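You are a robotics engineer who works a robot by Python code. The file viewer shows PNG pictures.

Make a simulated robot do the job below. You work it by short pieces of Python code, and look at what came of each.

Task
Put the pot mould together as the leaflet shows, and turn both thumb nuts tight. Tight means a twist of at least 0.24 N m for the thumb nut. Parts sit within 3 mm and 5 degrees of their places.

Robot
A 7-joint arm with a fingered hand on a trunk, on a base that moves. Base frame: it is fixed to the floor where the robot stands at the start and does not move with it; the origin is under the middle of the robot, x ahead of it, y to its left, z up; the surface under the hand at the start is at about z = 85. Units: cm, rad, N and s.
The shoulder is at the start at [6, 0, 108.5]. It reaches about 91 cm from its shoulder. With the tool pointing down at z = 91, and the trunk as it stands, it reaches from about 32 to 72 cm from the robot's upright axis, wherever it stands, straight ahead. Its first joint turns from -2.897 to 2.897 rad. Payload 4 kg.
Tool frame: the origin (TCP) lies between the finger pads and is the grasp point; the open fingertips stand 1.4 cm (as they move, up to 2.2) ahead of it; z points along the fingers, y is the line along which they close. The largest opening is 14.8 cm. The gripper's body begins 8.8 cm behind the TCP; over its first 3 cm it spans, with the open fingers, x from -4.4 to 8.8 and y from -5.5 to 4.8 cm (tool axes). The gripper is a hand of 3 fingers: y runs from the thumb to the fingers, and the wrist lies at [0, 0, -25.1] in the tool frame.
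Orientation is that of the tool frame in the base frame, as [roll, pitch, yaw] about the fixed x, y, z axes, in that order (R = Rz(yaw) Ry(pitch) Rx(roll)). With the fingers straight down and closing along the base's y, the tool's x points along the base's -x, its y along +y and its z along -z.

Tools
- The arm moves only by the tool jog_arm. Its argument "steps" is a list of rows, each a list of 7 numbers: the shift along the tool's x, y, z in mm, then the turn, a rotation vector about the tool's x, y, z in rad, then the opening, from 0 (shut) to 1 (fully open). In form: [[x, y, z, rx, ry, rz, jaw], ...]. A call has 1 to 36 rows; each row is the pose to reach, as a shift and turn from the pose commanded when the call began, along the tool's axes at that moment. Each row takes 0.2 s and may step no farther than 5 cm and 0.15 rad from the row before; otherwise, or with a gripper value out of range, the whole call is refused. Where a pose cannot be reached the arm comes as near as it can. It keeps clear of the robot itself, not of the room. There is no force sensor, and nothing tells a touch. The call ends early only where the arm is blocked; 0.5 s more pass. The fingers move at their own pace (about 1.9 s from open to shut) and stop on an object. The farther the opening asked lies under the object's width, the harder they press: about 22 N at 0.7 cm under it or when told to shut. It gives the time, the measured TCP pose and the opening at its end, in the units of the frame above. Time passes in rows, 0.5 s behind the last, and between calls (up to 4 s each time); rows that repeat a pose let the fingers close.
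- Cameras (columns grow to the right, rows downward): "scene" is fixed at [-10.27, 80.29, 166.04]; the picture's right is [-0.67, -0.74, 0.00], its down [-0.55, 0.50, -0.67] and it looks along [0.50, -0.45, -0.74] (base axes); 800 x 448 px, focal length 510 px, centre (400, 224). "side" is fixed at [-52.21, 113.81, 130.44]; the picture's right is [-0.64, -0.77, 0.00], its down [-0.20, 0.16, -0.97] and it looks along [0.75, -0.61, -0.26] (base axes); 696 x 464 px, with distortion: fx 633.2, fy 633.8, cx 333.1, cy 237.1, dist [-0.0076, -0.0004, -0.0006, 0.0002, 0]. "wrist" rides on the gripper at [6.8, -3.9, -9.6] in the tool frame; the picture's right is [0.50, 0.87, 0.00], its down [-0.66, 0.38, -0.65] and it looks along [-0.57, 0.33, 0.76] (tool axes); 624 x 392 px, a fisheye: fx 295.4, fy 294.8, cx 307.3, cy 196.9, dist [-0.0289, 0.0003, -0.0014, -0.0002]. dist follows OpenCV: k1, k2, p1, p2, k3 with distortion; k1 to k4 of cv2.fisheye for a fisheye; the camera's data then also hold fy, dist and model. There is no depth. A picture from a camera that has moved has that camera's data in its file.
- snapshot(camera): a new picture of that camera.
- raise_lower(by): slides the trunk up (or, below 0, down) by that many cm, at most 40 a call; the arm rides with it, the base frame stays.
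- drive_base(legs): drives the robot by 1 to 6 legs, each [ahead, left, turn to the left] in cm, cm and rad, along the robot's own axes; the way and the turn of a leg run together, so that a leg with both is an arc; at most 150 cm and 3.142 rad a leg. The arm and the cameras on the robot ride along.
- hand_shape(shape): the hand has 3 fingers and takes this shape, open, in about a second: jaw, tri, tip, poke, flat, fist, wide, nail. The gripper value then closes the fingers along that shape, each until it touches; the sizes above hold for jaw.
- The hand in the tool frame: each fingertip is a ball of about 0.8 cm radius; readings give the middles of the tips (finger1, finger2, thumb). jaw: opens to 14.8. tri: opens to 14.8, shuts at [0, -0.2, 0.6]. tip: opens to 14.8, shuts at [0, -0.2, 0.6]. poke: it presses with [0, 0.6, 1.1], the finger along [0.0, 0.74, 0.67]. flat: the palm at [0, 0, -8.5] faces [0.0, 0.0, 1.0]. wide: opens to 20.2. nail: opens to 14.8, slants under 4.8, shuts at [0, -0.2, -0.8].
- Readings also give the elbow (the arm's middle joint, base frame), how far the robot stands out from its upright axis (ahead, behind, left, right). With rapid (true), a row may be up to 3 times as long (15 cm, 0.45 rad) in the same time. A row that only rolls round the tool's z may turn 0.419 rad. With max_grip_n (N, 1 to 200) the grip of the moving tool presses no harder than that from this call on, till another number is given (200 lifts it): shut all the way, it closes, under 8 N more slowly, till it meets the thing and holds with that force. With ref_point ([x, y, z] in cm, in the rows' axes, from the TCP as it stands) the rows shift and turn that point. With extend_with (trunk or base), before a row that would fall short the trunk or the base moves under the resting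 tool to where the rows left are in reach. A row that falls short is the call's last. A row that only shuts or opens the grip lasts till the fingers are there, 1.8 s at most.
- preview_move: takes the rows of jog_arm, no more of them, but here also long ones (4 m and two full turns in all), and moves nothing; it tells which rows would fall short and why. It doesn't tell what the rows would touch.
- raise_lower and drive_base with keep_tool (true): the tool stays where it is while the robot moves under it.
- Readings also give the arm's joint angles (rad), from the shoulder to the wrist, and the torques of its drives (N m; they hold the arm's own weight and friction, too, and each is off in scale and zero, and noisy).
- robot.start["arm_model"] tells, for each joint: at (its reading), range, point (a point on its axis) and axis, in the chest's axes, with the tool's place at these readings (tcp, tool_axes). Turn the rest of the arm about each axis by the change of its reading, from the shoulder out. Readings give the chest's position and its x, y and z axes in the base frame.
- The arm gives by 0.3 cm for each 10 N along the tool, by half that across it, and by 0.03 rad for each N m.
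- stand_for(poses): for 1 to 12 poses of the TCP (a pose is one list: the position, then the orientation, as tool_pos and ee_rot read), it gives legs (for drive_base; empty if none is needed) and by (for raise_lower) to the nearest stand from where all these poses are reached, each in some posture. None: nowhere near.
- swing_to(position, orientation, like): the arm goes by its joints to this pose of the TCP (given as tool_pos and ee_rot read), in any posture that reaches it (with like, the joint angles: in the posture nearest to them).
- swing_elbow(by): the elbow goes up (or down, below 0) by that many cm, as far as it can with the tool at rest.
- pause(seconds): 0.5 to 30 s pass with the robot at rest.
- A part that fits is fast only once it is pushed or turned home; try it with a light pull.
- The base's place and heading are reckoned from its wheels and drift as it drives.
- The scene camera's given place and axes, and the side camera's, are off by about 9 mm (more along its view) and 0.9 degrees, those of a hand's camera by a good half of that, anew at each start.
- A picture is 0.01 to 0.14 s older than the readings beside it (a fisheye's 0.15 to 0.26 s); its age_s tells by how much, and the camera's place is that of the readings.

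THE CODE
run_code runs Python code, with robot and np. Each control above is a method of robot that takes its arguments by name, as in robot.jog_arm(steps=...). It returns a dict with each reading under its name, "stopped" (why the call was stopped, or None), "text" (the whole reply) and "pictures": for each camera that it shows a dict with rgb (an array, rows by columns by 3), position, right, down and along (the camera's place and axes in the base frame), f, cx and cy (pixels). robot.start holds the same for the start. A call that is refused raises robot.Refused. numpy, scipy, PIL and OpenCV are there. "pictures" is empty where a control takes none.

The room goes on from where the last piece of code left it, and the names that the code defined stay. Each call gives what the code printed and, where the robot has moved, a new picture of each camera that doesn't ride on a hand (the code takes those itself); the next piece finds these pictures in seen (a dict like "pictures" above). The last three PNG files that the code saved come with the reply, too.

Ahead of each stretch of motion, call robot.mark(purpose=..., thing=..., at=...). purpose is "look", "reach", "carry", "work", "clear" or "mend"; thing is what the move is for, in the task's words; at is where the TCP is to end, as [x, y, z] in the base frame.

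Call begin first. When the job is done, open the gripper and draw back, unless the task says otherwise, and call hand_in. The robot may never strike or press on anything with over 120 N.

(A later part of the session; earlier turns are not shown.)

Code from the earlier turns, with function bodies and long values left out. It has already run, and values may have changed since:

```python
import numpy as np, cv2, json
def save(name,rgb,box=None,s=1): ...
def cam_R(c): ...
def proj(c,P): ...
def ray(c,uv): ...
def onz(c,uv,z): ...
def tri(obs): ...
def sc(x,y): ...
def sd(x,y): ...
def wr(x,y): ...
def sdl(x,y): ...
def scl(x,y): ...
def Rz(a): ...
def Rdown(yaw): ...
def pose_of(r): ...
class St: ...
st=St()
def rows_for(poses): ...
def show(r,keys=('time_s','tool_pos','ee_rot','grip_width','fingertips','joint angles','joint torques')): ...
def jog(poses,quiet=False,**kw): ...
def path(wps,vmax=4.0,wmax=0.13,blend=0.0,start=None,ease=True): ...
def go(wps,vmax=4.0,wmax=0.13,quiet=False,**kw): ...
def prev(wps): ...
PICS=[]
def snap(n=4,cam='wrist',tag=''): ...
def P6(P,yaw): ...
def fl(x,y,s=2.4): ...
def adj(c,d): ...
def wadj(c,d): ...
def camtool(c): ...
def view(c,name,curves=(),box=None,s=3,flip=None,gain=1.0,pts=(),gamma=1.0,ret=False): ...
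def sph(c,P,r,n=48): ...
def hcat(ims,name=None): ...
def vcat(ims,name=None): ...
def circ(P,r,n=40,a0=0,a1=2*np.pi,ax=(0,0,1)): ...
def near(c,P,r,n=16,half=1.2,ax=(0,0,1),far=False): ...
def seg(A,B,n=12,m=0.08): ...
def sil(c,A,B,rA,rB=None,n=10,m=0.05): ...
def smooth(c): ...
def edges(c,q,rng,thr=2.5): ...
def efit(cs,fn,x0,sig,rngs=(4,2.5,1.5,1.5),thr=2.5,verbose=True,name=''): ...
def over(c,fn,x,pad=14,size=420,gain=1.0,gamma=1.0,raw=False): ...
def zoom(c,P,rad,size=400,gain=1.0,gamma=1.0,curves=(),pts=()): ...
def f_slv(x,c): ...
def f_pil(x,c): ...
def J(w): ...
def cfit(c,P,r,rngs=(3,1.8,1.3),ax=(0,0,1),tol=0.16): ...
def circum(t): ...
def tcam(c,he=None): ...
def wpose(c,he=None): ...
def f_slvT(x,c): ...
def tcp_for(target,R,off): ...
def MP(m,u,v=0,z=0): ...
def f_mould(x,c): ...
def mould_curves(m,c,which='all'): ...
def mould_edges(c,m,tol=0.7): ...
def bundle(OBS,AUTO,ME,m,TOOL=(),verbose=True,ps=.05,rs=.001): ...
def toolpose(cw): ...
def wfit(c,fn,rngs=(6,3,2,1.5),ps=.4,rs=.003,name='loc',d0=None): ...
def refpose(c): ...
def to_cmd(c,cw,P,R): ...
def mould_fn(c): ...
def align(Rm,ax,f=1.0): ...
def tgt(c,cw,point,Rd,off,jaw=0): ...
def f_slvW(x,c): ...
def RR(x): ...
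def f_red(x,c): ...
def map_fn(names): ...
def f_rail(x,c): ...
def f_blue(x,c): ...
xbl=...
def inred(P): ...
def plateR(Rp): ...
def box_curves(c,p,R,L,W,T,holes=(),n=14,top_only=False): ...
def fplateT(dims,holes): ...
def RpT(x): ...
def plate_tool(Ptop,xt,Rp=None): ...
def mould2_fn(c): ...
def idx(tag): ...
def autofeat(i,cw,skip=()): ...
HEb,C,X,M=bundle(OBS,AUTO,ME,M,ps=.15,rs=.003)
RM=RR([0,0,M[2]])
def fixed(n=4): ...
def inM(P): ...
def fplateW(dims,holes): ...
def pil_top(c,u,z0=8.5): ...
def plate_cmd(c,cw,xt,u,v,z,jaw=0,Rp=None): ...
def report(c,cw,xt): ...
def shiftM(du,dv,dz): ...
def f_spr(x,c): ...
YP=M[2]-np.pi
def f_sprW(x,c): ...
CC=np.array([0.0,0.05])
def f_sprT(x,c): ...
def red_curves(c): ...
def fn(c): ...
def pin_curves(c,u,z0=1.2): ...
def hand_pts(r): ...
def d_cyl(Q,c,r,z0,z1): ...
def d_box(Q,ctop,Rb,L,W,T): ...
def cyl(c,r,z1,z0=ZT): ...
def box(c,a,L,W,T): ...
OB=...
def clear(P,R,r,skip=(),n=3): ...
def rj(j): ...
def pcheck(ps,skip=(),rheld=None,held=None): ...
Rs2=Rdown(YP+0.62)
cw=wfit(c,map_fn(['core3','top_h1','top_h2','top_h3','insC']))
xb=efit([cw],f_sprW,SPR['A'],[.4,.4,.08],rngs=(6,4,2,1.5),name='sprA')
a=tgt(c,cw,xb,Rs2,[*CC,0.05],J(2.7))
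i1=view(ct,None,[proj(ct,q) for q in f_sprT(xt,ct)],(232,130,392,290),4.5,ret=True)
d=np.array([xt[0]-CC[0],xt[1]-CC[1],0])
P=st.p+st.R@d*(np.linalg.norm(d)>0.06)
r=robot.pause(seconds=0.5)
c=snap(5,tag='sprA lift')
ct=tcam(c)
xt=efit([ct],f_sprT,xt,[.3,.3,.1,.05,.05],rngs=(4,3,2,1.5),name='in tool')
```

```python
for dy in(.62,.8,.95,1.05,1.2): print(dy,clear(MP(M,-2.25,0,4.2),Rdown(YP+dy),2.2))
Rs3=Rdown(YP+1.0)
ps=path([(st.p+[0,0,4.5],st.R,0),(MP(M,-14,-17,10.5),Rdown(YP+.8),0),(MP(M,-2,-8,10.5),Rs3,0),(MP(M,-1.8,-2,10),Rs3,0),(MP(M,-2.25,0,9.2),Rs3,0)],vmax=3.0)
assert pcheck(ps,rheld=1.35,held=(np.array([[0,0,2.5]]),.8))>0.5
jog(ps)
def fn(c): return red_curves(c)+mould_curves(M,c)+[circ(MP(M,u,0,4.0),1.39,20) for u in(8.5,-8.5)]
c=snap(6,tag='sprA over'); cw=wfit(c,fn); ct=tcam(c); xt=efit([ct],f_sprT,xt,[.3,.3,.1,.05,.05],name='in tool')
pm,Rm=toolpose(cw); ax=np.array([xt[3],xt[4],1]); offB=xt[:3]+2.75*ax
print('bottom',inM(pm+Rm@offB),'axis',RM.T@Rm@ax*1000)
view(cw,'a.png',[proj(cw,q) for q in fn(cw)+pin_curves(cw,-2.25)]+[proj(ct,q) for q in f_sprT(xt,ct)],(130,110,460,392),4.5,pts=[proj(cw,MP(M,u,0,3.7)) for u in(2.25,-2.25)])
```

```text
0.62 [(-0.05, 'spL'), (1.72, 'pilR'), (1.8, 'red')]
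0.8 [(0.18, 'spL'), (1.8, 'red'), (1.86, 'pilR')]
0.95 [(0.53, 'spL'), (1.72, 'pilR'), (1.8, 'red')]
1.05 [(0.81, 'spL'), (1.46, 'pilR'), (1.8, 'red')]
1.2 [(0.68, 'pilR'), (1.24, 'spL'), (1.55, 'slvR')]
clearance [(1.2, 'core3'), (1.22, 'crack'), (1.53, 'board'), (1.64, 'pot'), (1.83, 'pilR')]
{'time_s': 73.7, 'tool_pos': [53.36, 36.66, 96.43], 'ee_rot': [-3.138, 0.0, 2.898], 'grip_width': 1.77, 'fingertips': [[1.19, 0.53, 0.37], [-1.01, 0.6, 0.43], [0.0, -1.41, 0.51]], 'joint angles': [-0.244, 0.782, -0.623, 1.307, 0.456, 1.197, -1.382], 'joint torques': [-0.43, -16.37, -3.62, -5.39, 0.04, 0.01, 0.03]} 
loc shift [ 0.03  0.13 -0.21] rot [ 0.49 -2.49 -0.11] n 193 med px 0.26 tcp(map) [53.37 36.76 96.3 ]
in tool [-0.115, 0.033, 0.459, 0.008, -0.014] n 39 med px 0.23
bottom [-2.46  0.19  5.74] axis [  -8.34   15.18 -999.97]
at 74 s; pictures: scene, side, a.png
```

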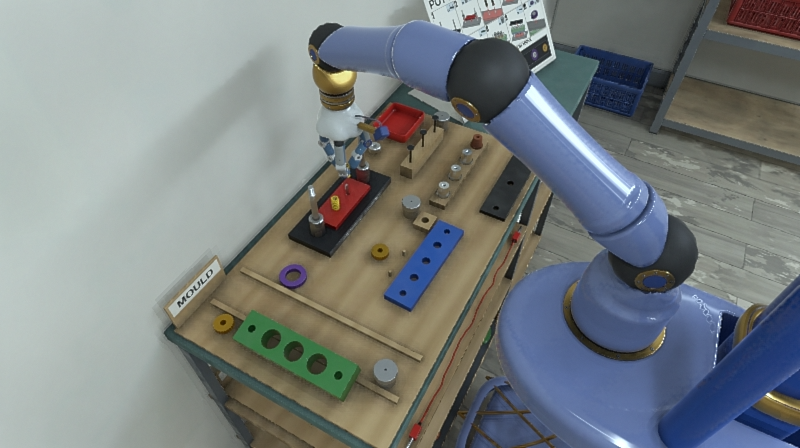

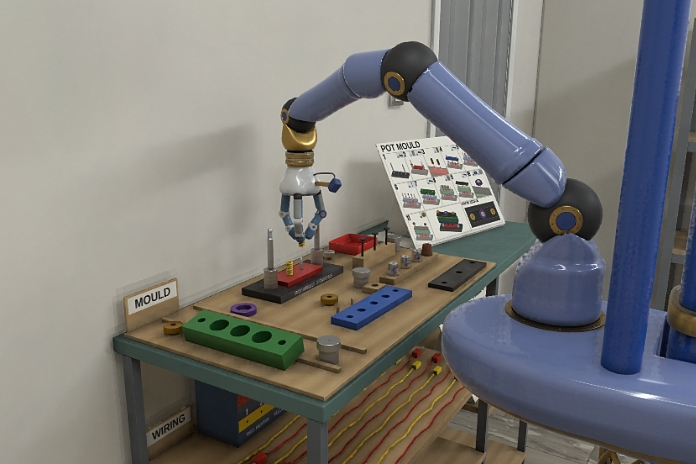

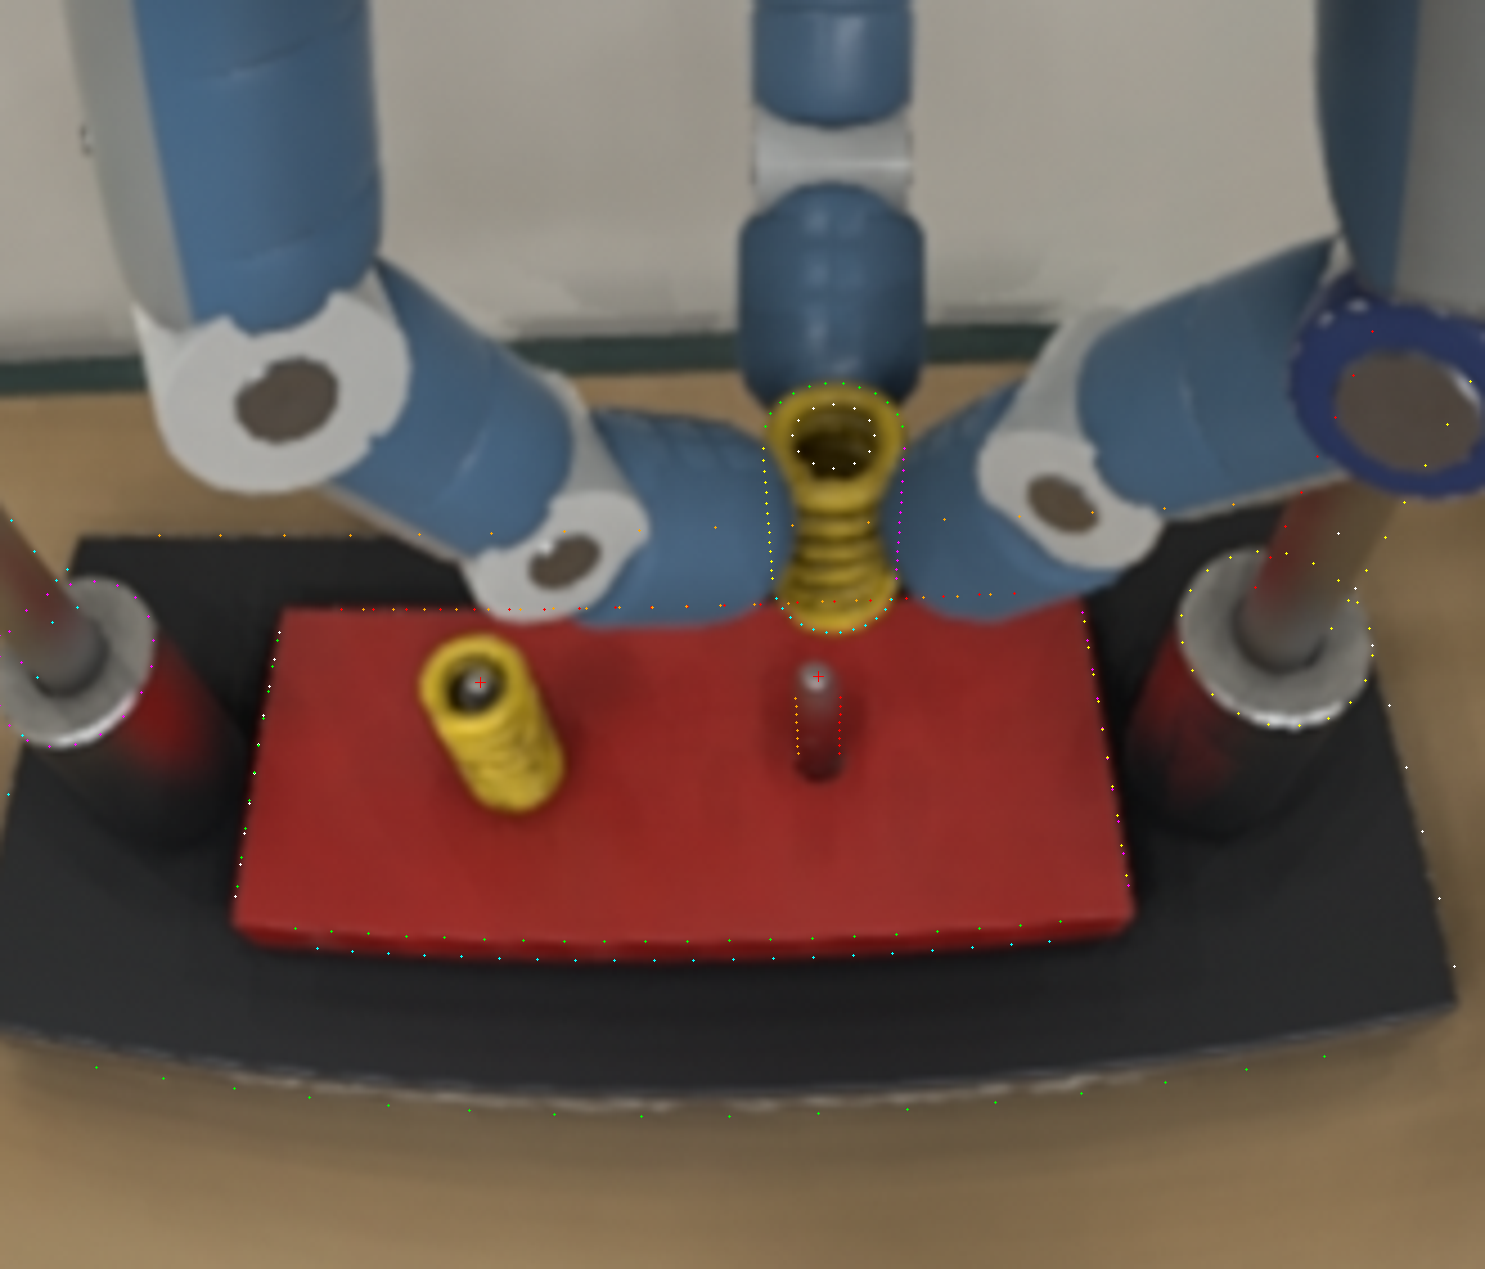

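```python
Rd=align(Rm,[xt[3]*.5,xt[4]*.5,1]); offB=xt[:3]+2.75*np.array([xt[3]*.7,xt[4]*.7,1])
a=tgt(c,cw,MP(M,-2.25,0,4.3),Rd,offB); b=tgt(c,cw,MP(M,-2.25,0,1.25),Rd,offB)
jog(path([a],vmax=1.0)+path([b],vmax=0.7,start=a,ease=False))
c=snap(5,tag='sprA down'); ct=tcam(c); xt2=efit([ct],f_sprT,xt,[.3,.3,.3,.05,.05],name='in tool')
view(ct,'a.png',[],(170,110,500,392),3.5)
peg1=tri([(C[4],fl(430,438)),(C[idx('slvB pre')],fl(1071,608)),(C[idx('red pre')],fl(1003,466)),(C['S'],sc(840,671))])
peg2=tri([(C[4],fl(537,447)),(C[idx('slvB pre')],fl(1220,640)),(C[idx('red pre')],fl(1049,352)),(C['S'],sc(889,598)),(C[5],fl(564,242))])
print(peg1,peg2,inM(peg1[0]),inM(peg2[0]))
xbl=efit([C[idx('slvB pre')],C[3],C[4],C['S'],C['D']],f_blue,xbl,[.2,.2,.1,.02,.3,.2,.05],rngs=(3,2,1.5),name='blue')
Rb=RR([0,0,xbl[3]])
for nme,P in(('peg1',peg1[0]),('peg2',peg2[0]),('wood',X['wood_h']),('nutA',X['nutA'])): print(nme,(P-xbl[:3])@Rb)
```

```text
{'time_s': 75.7, 'tool_pos': [53.13, 36.89, 91.98], 'ee_rot': [3.137, 0.006, 2.896], 'grip_width': 1.77, 'fingertips': [[1.05, 0.69, 0.43], [-1.11, 0.61, 0.44], [0.09, -1.4, 0.48]], 'joint angles': [-0.251, 0.826, -0.611, 1.379, 0.501, 1.086, -1.417], 'joint torques': [0.01, -15.24, -3.08, -3.61, -0.16, 0.68, 0.04]} 
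in tool [-0.399, 0.173, 0.625, 0.072, -0.029] n 35 med px 0.30
(array([33.19, 43.04, 87.23]), [0.03, 0.03, 0.01, 0.06]) (array([34.99, 37.82, 87.23]), [0.03, 0.03, 0.01, 0.01, 0.01]) [ 10.05 -16.97  -0.13] [  4.52 -16.95  -0.13]
blue [30.379, 36.4, 87.261, 1.855, 21.061, 5.642, 1.342] n 901 med px 0.11
peg1 [ 5.59 -4.56 -0.04]
peg2 [ 0.07 -4.83 -0.03]
wood [-8.92 -5.17 -0.02]
nutA [ 2.49 -8.66  0.2 ]
at 76 s; pictures: scene, side, a.png
```

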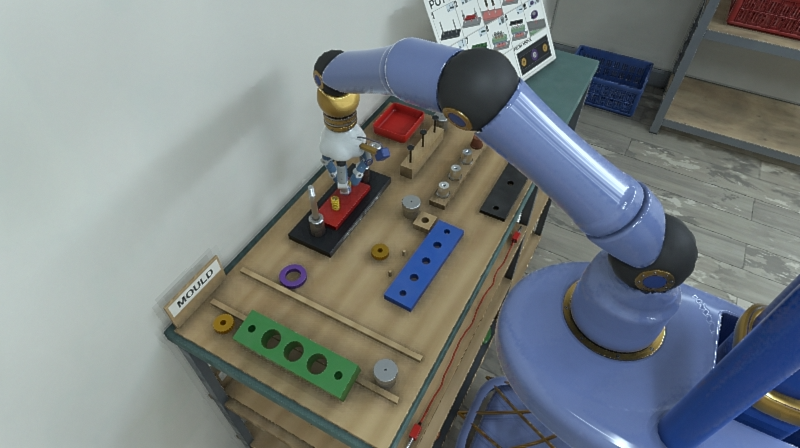

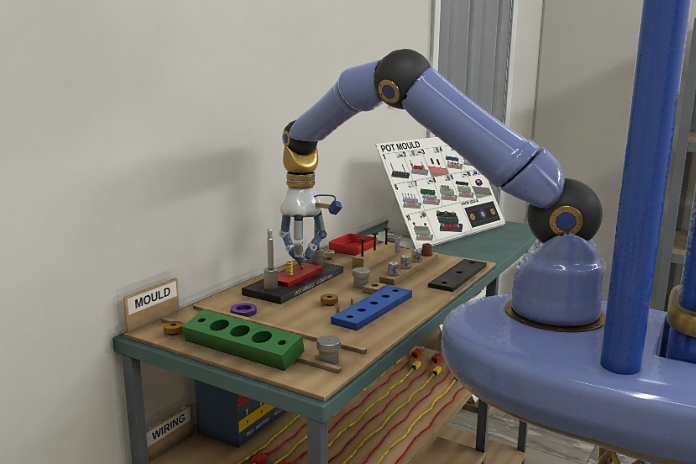

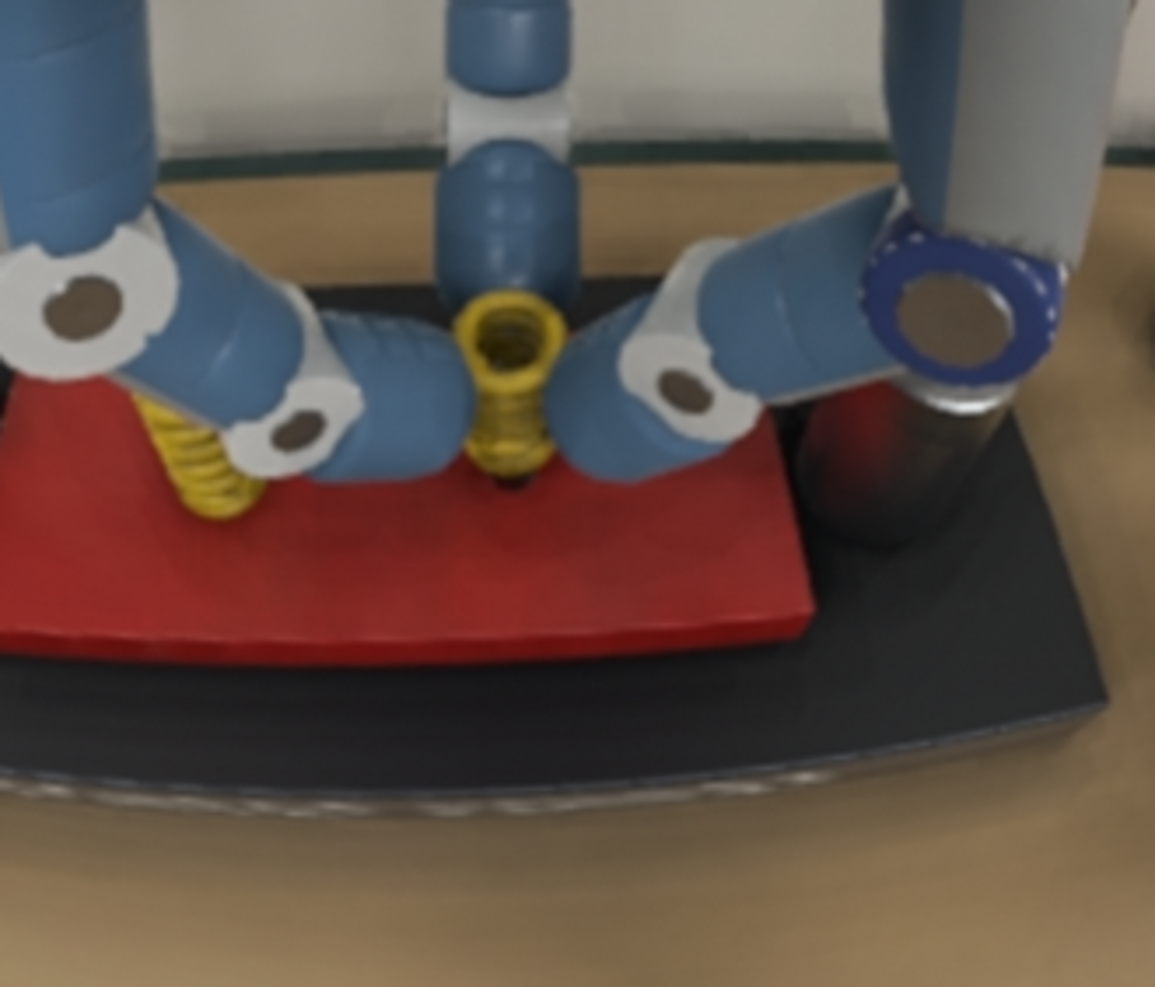

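```python
OB['spR']=cyl(MP(M,-2.25),.75,M[3]+3.9)
OB['peg1']=cyl(peg1[0],.3,87.25); OB['peg2']=cyl(peg2[0],.3,87.25)
def f_wood(x,c): return box_curves(c,x[:3],RR([0,0,x[3]]),x[4],x[5],1.36,[(0,.76)],n=12,top_only=True)
xwd=efit([C[3],C[4],C['S']],f_wood,[*X['wood_h'],M[2],3.7,3.7],[.1,.1,.05,.02,.3,.3],rngs=(3,2,1.5),name='wood')
OB['woodb']=box(xwd[:3],xwd[3],xwd[4],xwd[5],1.36); OB['blue']=box(xbl[:3],xbl[3],21.06,5.64,1.36)
Rg=plateR(Rb)
for r_ in(5.25,5.45):
  for dz in(.3,.5):
    for s in(.4,.7,1.0,1.3):
        print(r_,dz,s,clear(tcp_for(xbl[:3],Rg,[s,-1.35,.55-dz]),Rg,r_,n=4))
Rg2=Rg@Rz(np.pi)
for s in(-2,-1.7,2.5,2.8): print('thumb far',s,clear(tcp_for(xbl[:3],Rg2,[s,-1.35,.05]),Rg2,5.7,n=4))
```

```text
wood [37.832, 29.279, 87.242, 1.899, 3.991, 3.607] n 155 med px 0.13
5.25 0.3 0.4 [(0.09, 'peg1'), (0.23, 'blue'), (0.23, 'board'), (0.8, 'woodb')]
5.25 0.3 0.7 [(0.23, 'blue'), (0.23, 'board'), (0.33, 'peg1'), (0.53, 'woodb')]
5.25 0.3 1.0 [(0.23, 'blue'), (0.23, 'board'), (0.28, 'woodb'), (0.58, 'peg1')]
5.25 0.3 1.3 [(0.01, 'woodb'), (0.23, 'blue'), (0.23, 'board'), (0.84, 'peg1')]
5.25 0.5 0.4 [(-0.02, 'peg1'), (0.03, 'board'), (0.23, 'blue'), (0.7, 'woodb')]
5.25 0.5 0.7 [(0.03, 'board'), (0.23, 'blue'), (0.23, 'peg1'), (0.45, 'woodb')]
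5.25 0.5 1.0 [(0.03, 'board'), (0.17, 'woodb'), (0.23, 'blue'), (0.48, 'peg1')]
5.25 0.5 1.3 [(-0.08, 'woodb'), (0.03, 'board'), (0.23, 'blue'), (0.73, 'peg1')]
5.45 0.3 0.4 [(-0.07, 'peg1'), (0.23, 'board'), (0.41, 'blue'), (0.67, 'woodb')]
5.45 0.3 0.7 [(0.2, 'peg1'), (0.23, 'board'), (0.4, 'blue'), (0.41, 'woodb')]
5.45 0.3 1.0 [(0.14, 'woodb'), (0.23, 'board'), (0.4, 'blue'), (0.45, 'peg1')]
5.45 0.3 1.3 [(-0.13, 'woodb'), (0.23, 'board'), (0.4, 'blue'), (0.71, 'peg1')]
5.45 0.5 0.4 [(-0.15, 'peg1'), (0.03, 'board'), (0.41, 'blue'), (0.59, 'woodb')]
5.45 0.5 0.7 [(0.03, 'board'), (0.09, 'peg1'), (0.31, 'woodb'), (0.4, 'blue')]
5.45 0.5 1.0 [(0.03, 'board'), (0.05, 'woodb'), (0.35, 'peg1'), (0.4, 'blue')]
5.45 0.5 1.3 [(-0.21, 'woodb'), (0.03, 'board'), (0.4, 'blue'), (0.62, 'peg1')]
thumb far -2 [(0.03, 'board'), (0.53, 'blue'), (0.93, 'peg2'), (3.52, 'nutA')]
thumb far -1.7 [(0.03, 'board'), (0.53, 'blue'), (0.64, 'peg2'), (3.31, 'nutA')]
thumb far 2.5 [(0.03, 'board'), (0.53, 'blue'), (1.27, 'peg2'), (1.59, 'nutA')]
thumb far 2.8 [(0.03, 'board'), (0.53, 'blue'), (1.57, 'peg2'), (1.6, 'nutA')]
at 76 s; pictures: none, as the robot has not moved
```

```python
offBl=np.array([0.85,-1.35,0.15])
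Pg=tcp_for(xbl[:3],Rg,offBl)
p0=st.p.copy(); R0=st.R.copy(); s0=(p0,R0,J(2.9))
ps1=[s0]+path([(p0+[0,0,3.5],R0,J(3.0))],vmax=2,start=s0,ease=False)
ps2=path([(MP(M,-1,-4,10),R0,J(3.4)),(MP(M,0,-10,10),Rdown(YP+.7),J(5.5)),(MP(M,3,-18,7),Rg,J(9.0)),(Pg+[0,0,2.6],Rg,J(9.1))],start=ps1[-1],vmax=3.5)
assert pcheck(ps1+ps2,skip=('spR',))>0.5
robot.mark(purpose='clear',thing='second spring',at=[float(v) for v in ps1[-1][0]]); jog(ps1,quiet=True)
robot.mark(purpose='reach',thing='blue core plate',at=[float(v) for v in Pg]); jog(ps2)
BH=[(8.5,.62),(-8.5,.62),(4.5,.79),(0,.79),(-4.5,.79)]
def blue_fn(c): return box_curves(c,xbl[:3],Rb,21.06,5.64,1.36,BH,n=20)+map_fn(['wood_h','insA'])(c)
c=snap(6,tag='blue pre'); cw=wfit(c,blue_fn)
view(cw,'a.png',[proj(cw,q) for q in blue_fn(cw)],s=2.4)
fx=fixed(2); hcat([zoom(q,MP(M,0,0,3),11,700) for q in fx],'b.png')
```

```text
clearance [(0.97, 'spL'), (1.65, 'blue'), (1.82, 'woodb'), (1.87, 'peg1'), (1.92, 'pilR')]
{'time_s': 80.4, 'tool_pos': [31.85, 35.97, 89.95], 'ee_rot': [-3.141, 0.004, 1.859], 'grip_width': 9.05, 'fingertips': [[4.57, 2.75, 0.56], [-4.59, 2.62, 0.62], [0.06, -5.38, 0.62]], 'joint angles': [-0.798, 0.442, -0.915, 2.255, 0.559, 0.684, -0.459], 'joint torques': [0.27, -8.91, -2.8, -4.35, -0.01, 0.16, 0.02]} 
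loc shift [ 0.1  -0.14  0.21] rot [1.72 1.59 0.65] n 174 med px 0.18 tcp(map) [31.9  35.85 90.13]
at 80 s; pictures: scene, side, a.png, b.png
```

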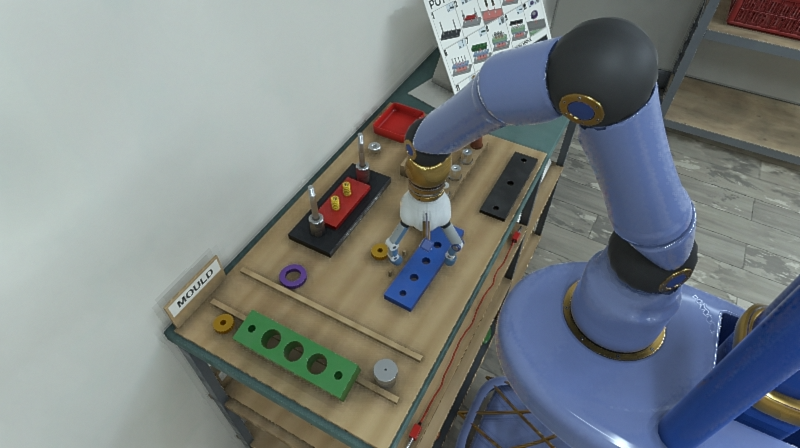

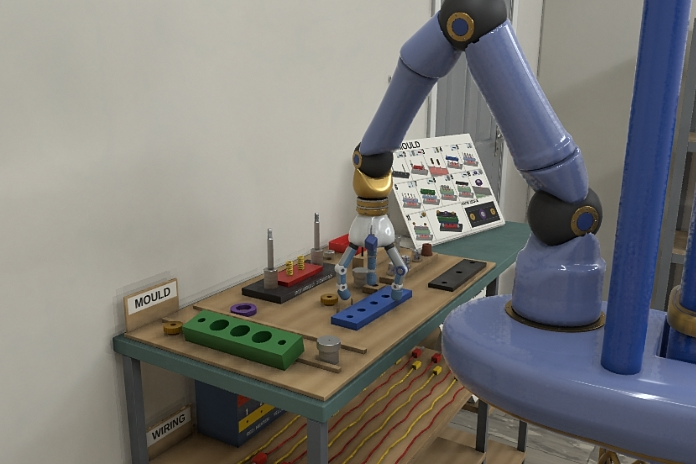

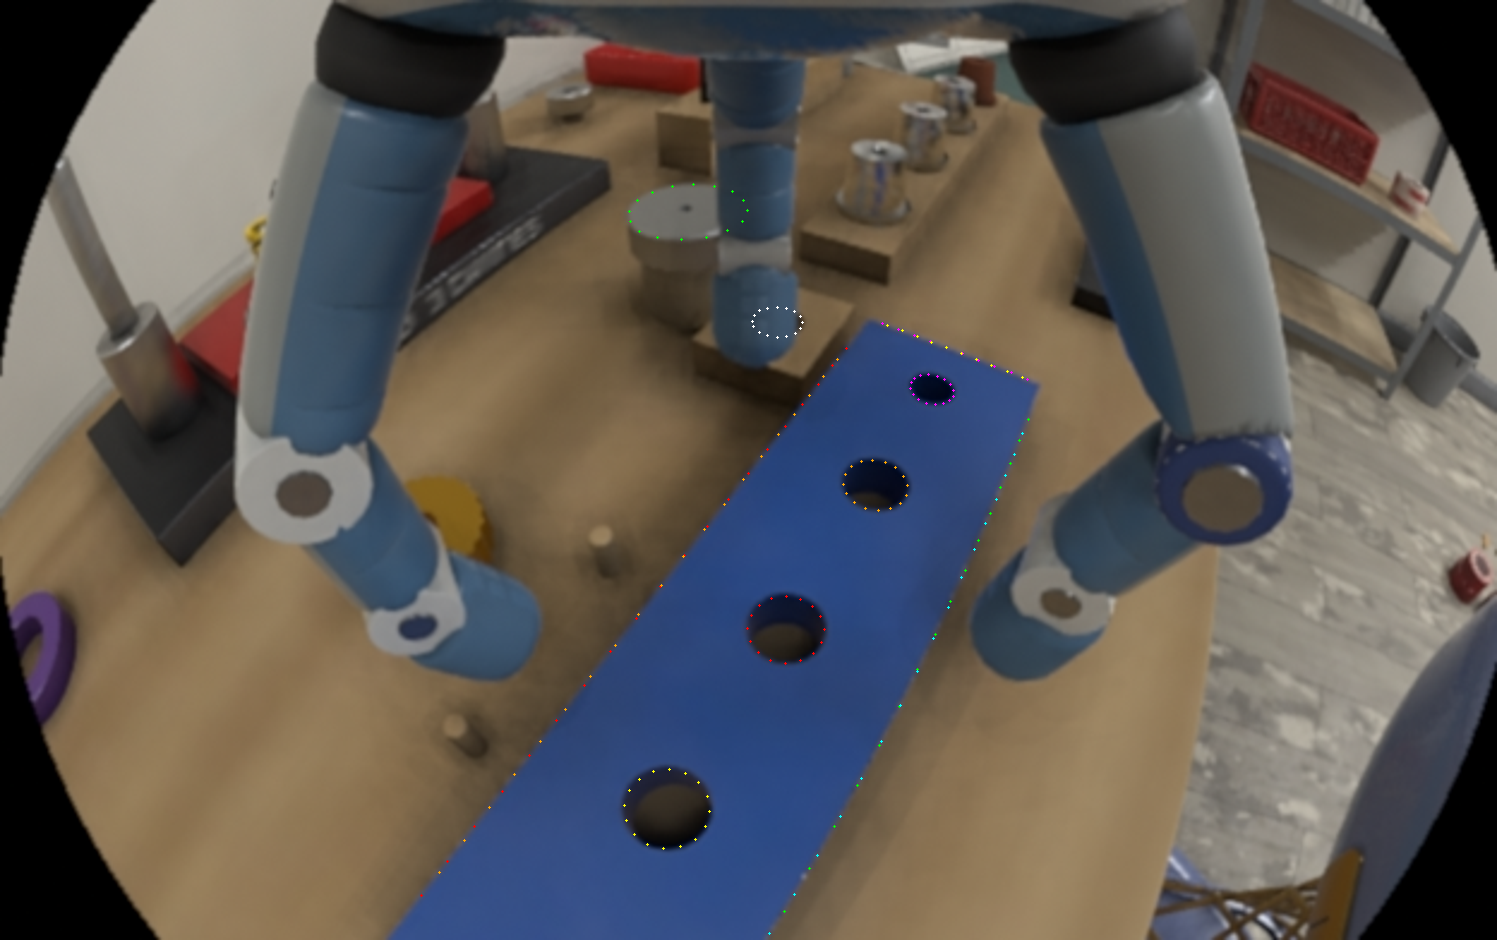

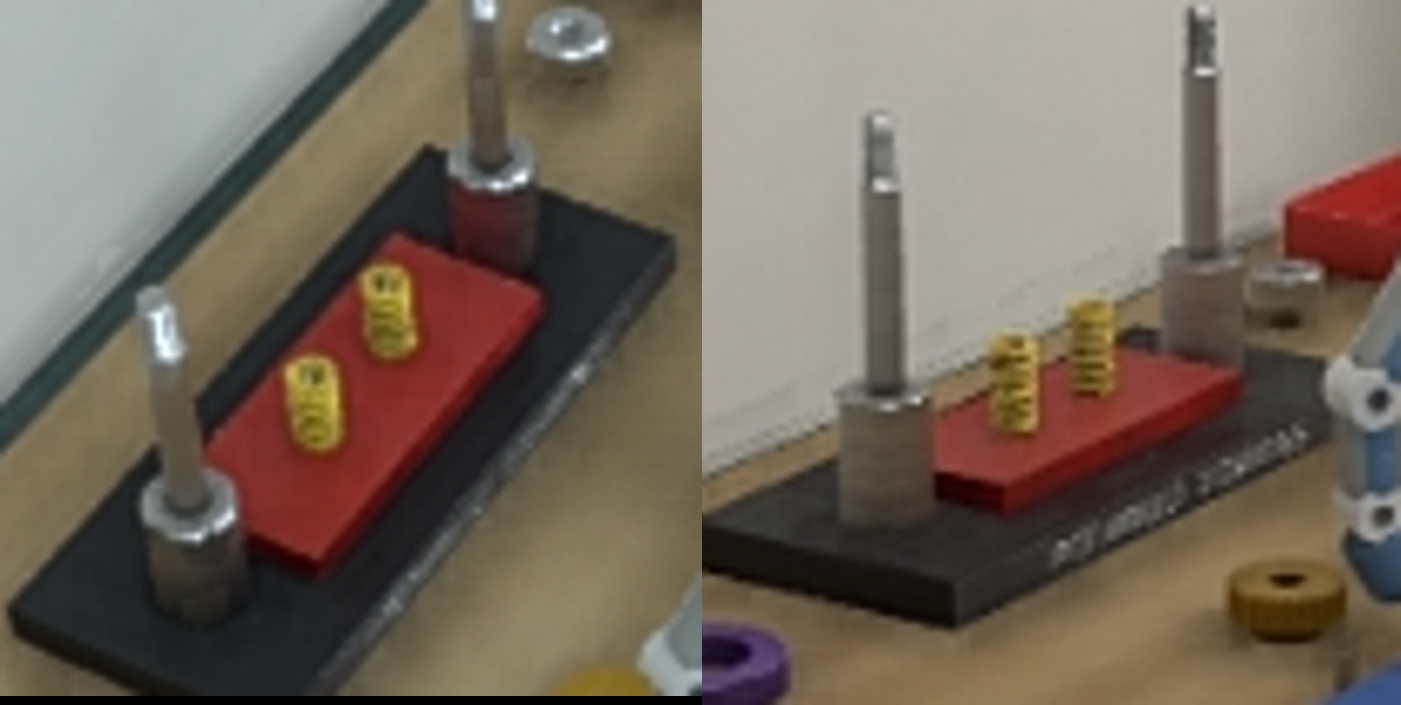

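```python
a=tgt(c,cw,xbl[:3],Rg,offBl,J(9.1))
mid=(a[0]+[0,0,1.5],a[1],a[2])
jog([mid]+path([a],vmax=0.6,start=mid,ease=False))
f_bluT=fplateT((21.06,5.64,1.36),BH)
c=snap(4,tag='blue at'); ct=tcam(c); xt=efit([ct],f_bluT,[*offBl,0,0,0],[.5,.5,.3,.01,.01,.03],rngs=(8,4,2,1.5),name='blue in tool')
assert np.abs(xt[:3]-offBl).max()<0.3
jog([(st.p,st.R,0.0)],max_grip_n=22)
robot.mark(purpose='carry',thing='blue core plate',at=[float(v) for v in plate_tool(MP(M,0,0,5.4),xt)[0]])
go([(st.p+[0,0,2.5],st.R,0)],vmax=1.0)
c=snap(4,tag='blue lifted'); ct=tcam(c); xt=efit([ct],f_bluT,xt,[.5,.5,.3,.05,.05,.05],rngs=(10,6,3,2,1.5),name='blue in tool')
view(ct,'a.png',[proj(ct,q) for q in f_bluT(xt,ct)],s=2.2)
```

```text
{'time_s': 81.7, 'tool_pos': [31.77, 35.97, 87.41], 'ee_rot': [-3.141, 0.0, 1.848], 'grip_width': 9.06, 'fingertips': [[4.57, 2.75, 0.56], [-4.59, 2.62, 0.62], [0.06, -5.38, 0.62]], 'joint angles': [-0.721, 0.496, -0.829, 2.267, 0.646, 0.623, -0.522], 'joint torques': [0.22, -8.47, -1.99, -2.92, 0.08, -0.03, 0.03]} 
blue in tool [0.738, -1.245, 0.152, 0.004, 0.002, -0.005] n 157 med px 0.15
{'time_s': 83.2, 'tool_pos': [31.91, 36.02, 87.38], 'ee_rot': [3.135, 0.001, 1.85], 'grip_width': 7.77, 'fingertips': [[3.99, 2.31, 0.59], [-3.75, 2.16, 0.61], [0.07, -4.88, 0.6]], 'joint angles': [-0.723, 0.496, -0.831, 2.267, 0.644, 0.621, -0.52], 'joint torques': [-0.46, -7.98, -2.42, -2.21, -0.07, 0.39, 0.06]} 
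{'time_s': 84.5, 'tool_pos': [31.89, 35.99, 89.8], 'ee_rot': [-3.141, 0.002, 1.851], 'grip_width': 7.4, 'fingertips': [[1.71, 1.08, 0.5], [-1.58, 0.9, 0.48], [0.04, -2.77, 0.58]], 'joint angles': [-0.806, 0.454, -0.925, 2.253, 0.578, 0.689, -0.464], 'joint torques': [0.07, -7.96, -2.53, -4.18, 0.03, 0.14, 0.02]} 
blue in tool [0.637, -1.378, 0.222, 0.056, -0.026, 0.006] n 54 med px 0.12
at 87 s; pictures: scene, side, a.png
```

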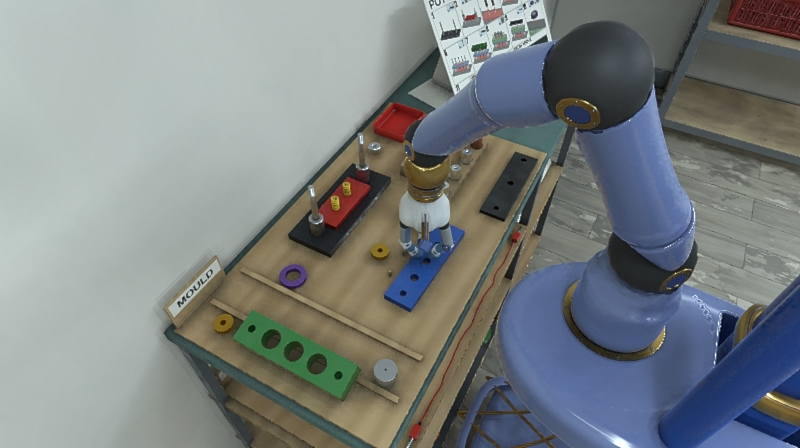

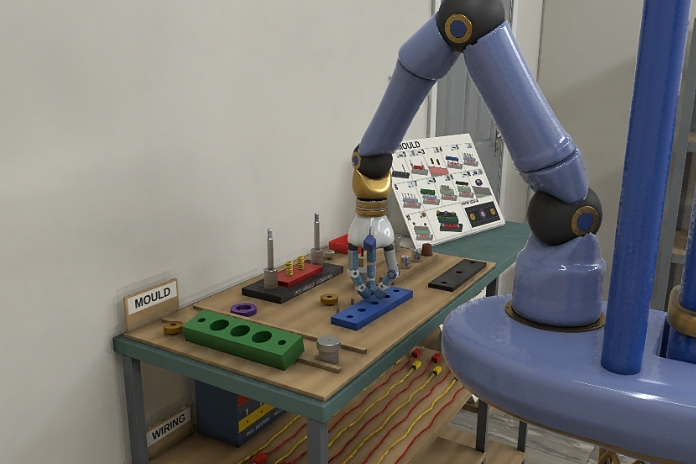

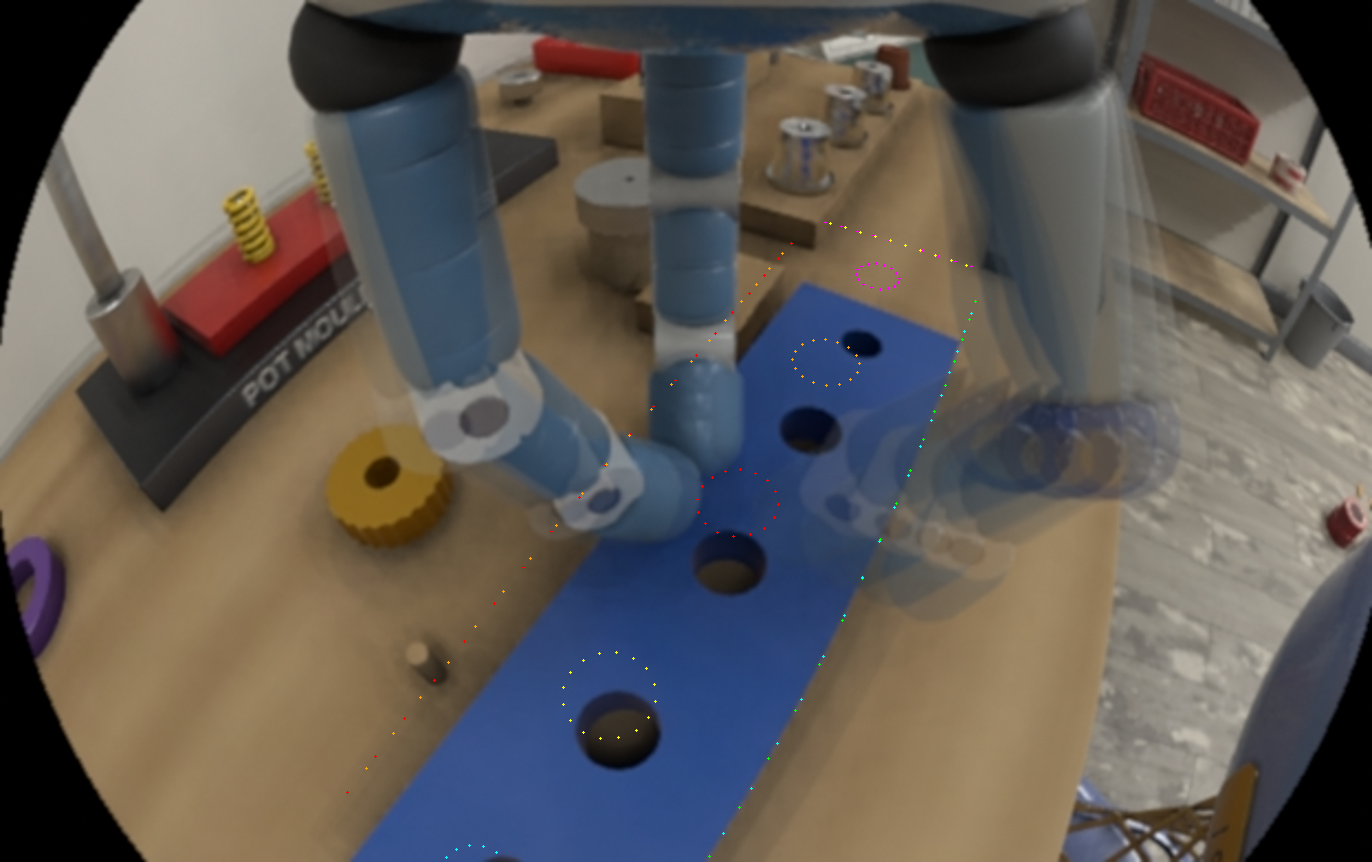

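```python
robot.mark(purpose='mend',thing='blue core plate',at=[float(v) for v in Pg+[0,0,.15]])
jog([(st.p,st.R,J(9.1))])
c=snap(5,tag='blue pre2')
cw=wfit(c,lambda c: map_fn(['insA','core1','core2','nutA'])(c)+f_wood(xwd,c)+mould_curves(M,c)[4:])
xb2=efit([cw],f_blue,xbl,[.3,.3,.03,.02,.002,.002,.002],rngs=(8,4,2,1.5),name='blue'); print(xb2[:4]-xbl[:4])
view(cw,'a.png',[proj(cw,q) for q in f_blue(xb2,cw)],s=2.2)
view(tcam(PICS[idx('blue at')]),'b.png',s=2.2)
```

```text
{'time_s': 88.6, 'tool_pos': [31.89, 35.99, 89.79], 'ee_rot': [-3.141, 0.004, 1.851], 'grip_width': 8.95, 'fingertips': [[4.67, 2.59, 0.62], [-4.53, 2.59, 0.71], [0.0, -5.26, 0.6]], 'joint angles': [-0.806, 0.454, -0.925, 2.251, 0.579, 0.689, -0.464], 'joint torques': [-0.1, -8.47, -2.77, -3.98, 0.04, 0.07, 0.06]} 
loc shift [ 0.06  0.03 -0.08] rot [-1.08  0.64  0.7 ] n 117 med px 0.18 tcp(map) [31.84 36.08 89.71]
blue [30.321, 36.353, 87.195, 1.845, 21.06, 5.641, 1.342] n 156 med px 0.16
[-0.06 -0.05 -0.07 -0.01]
at 89 s; pictures: scene, side, a.png, b.png
```

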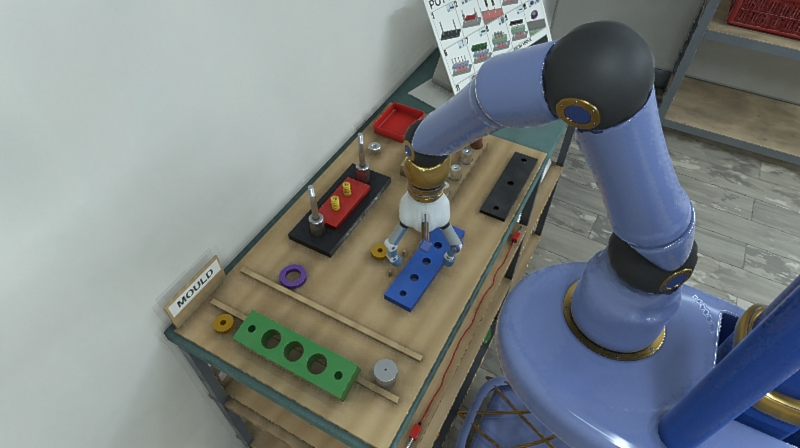

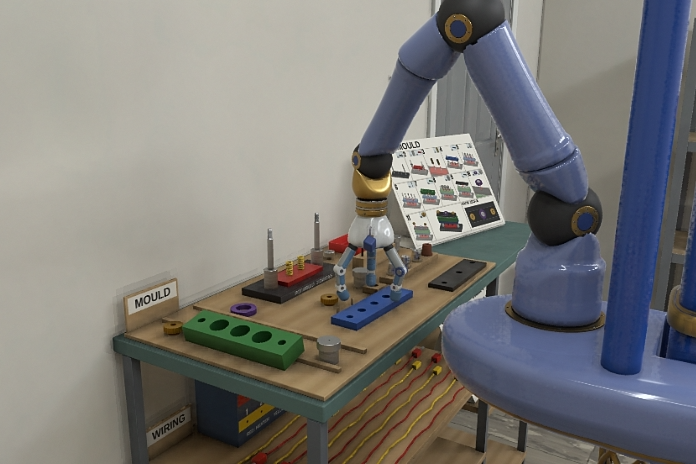

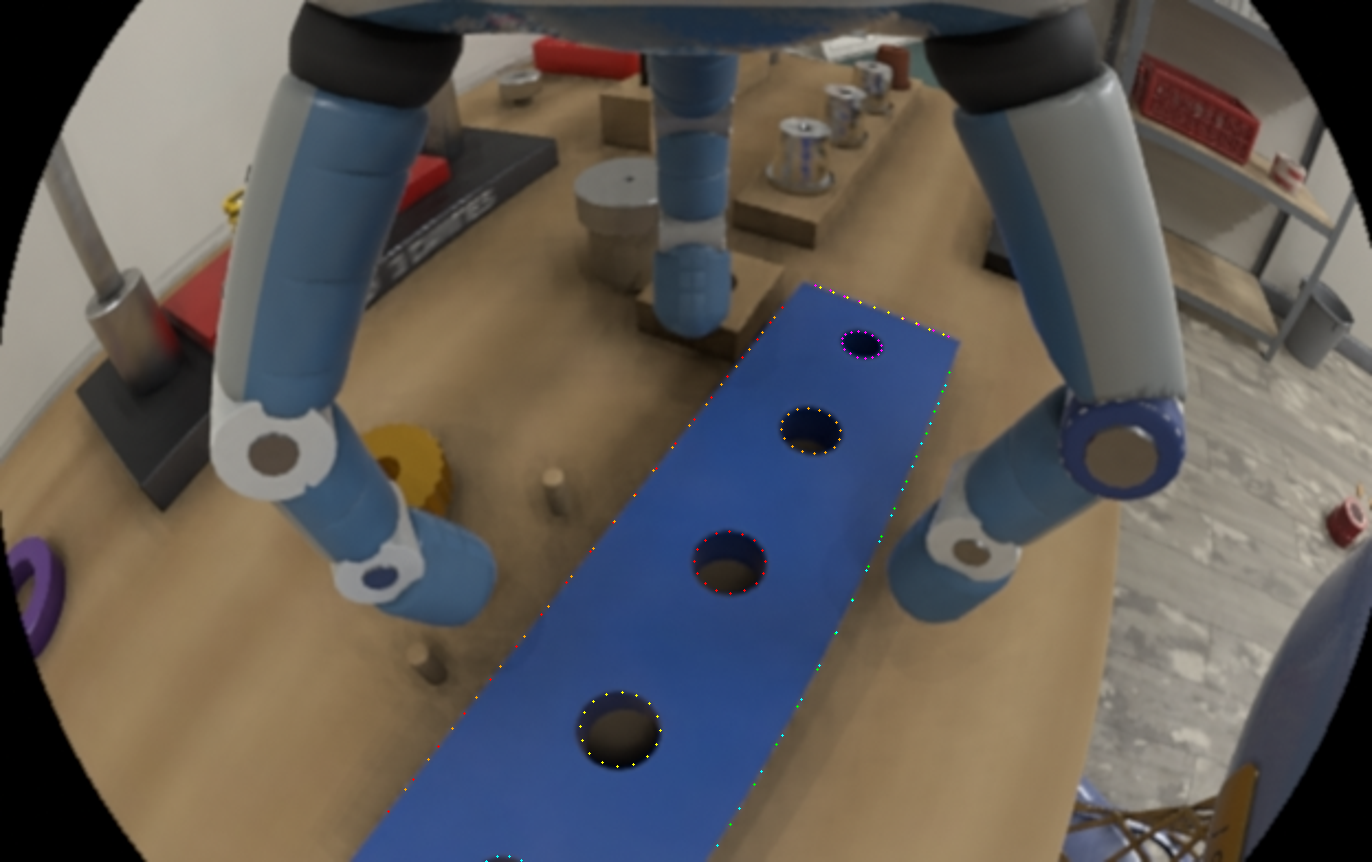

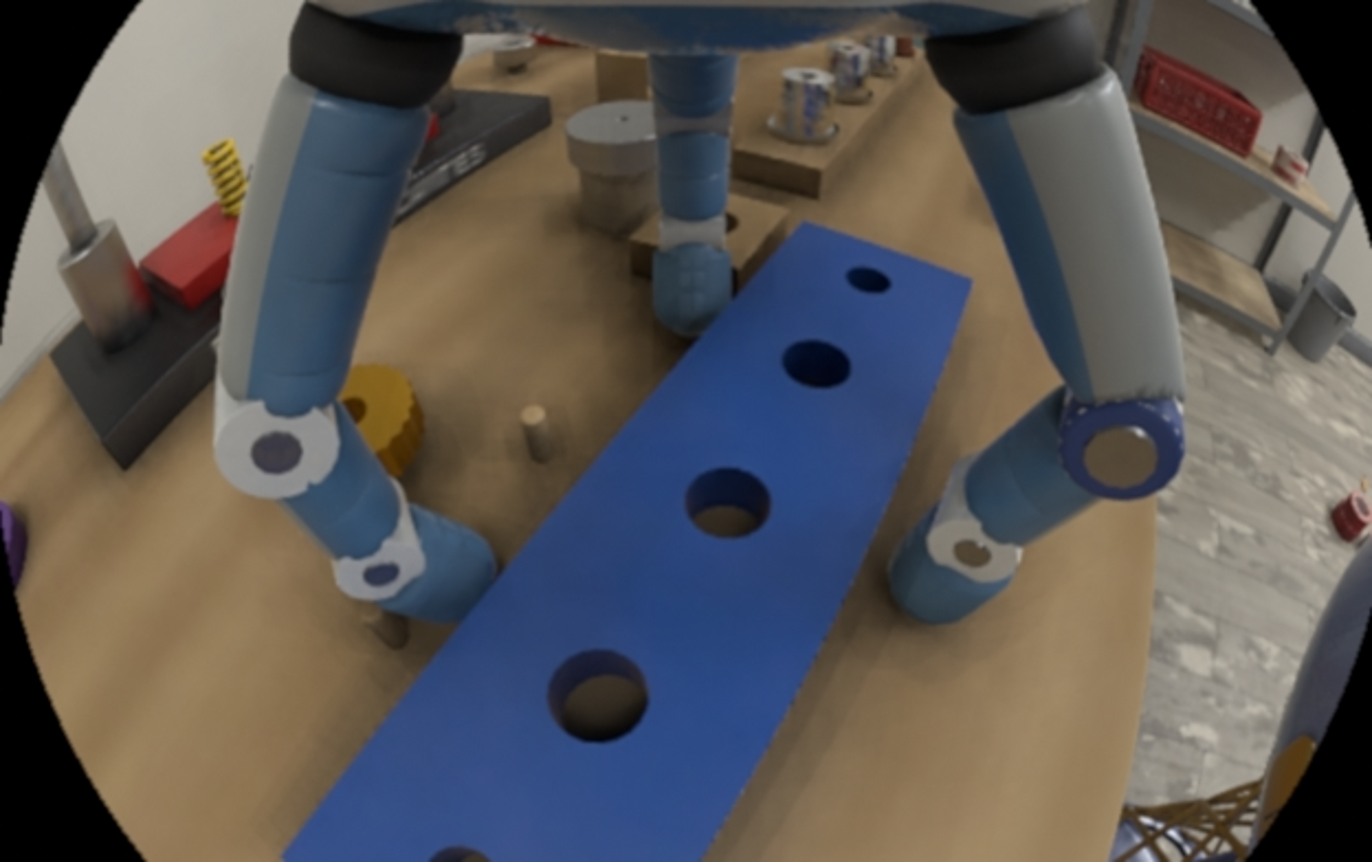

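```python
xbl[:2]=xb2[:2]; xbl[3]=xb2[3]; Rb=RR([0,0,xbl[3]]); Rg=plateR(Rb)
offBl=np.array([0.85,-1.35,0.34])
a=tgt(c,cw,xb2[:3],Rg,offBl,J(9.1))
jog(path([a],vmax=0.8))
c=snap(3,tag='blue at2'); ct=tcam(c); xt=efit([ct],f_bluT,[*offBl,0,0,0],[.5,.5,.3,.01,.01,.03],rngs=(8,4,2,1.5),name='blue in tool')
jog([(st.p,st.R,0.0)],max_grip_n=22)
c=snap(3,tag='blue grip'); ct=tcam(c); xt=efit([ct],f_bluT,xt,[.5,.5,.3,.01,.01,.03],rngs=(8,4,2,1.5),name='blue in tool')
r=robot.pause(seconds=0.5); show(r); st.last=r
view(ct,'a.png',[proj(ct,q) for q in f_bluT(xt,ct)]+[sph(ct,t,.8) for t in st.last['fingertips']],s=2.2)
```

```text
{'time_s': 89.9, 'tool_pos': [31.81, 35.75, 87.54], 'ee_rot': [-3.141, 0.004, 1.851], 'grip_width': 8.96, 'fingertips': [[4.67, 2.59, 0.62], [-4.53, 2.59, 0.71], [0.0, -5.26, 0.6]], 'joint angles': [-0.737, 0.497, -0.853, 2.267, 0.646, 0.635, -0.529], 'joint torques': [0.39, -8.76, -2.42, -3.44, 0.13, 0.0, 0.01]} 
blue in tool [1.055, -1.273, 0.299, 0.006, 0.002, 0.005] n 155 med px 0.18
{'time_s': 91.2, 'tool_pos': [31.97, 35.82, 87.59], 'ee_rot': [-3.141, 0.004, 1.851], 'grip_width': 7.47, 'fingertips': [[3.6, 2.21, 0.58], [-3.69, 2.18, 0.6], [0.0, -4.89, 0.59]], 'joint angles': [-0.735, 0.497, -0.852, 2.267, 0.648, 0.634, -0.529], 'joint torques': [-0.1, -8.83, -2.86, -2.62, -0.14, 0.31, 0.08]} 
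blue in tool [0.966, -1.321, 0.324, 0.003, 0.003, 0.005] n 148 med px 0.15
{'time_s': 91.7, 'tool_pos': [31.96, 35.81, 87.59], 'ee_rot': [-3.141, 0.002, 1.849], 'grip_width': 7.28, 'fingertips': [[3.34, 2.06, 0.72], [-3.69, 2.18, 0.6], [0.0, -4.89, 0.59]], 'joint angles': [-0.735, 0.497, -0.852, 2.267, 0.648, 0.634, -0.529], 'joint torques': [0.36, -8.99, -2.84, -2.67, -0.17, 0.3, 0.01]}
at 92 s; pictures: scene, side, a.png
```

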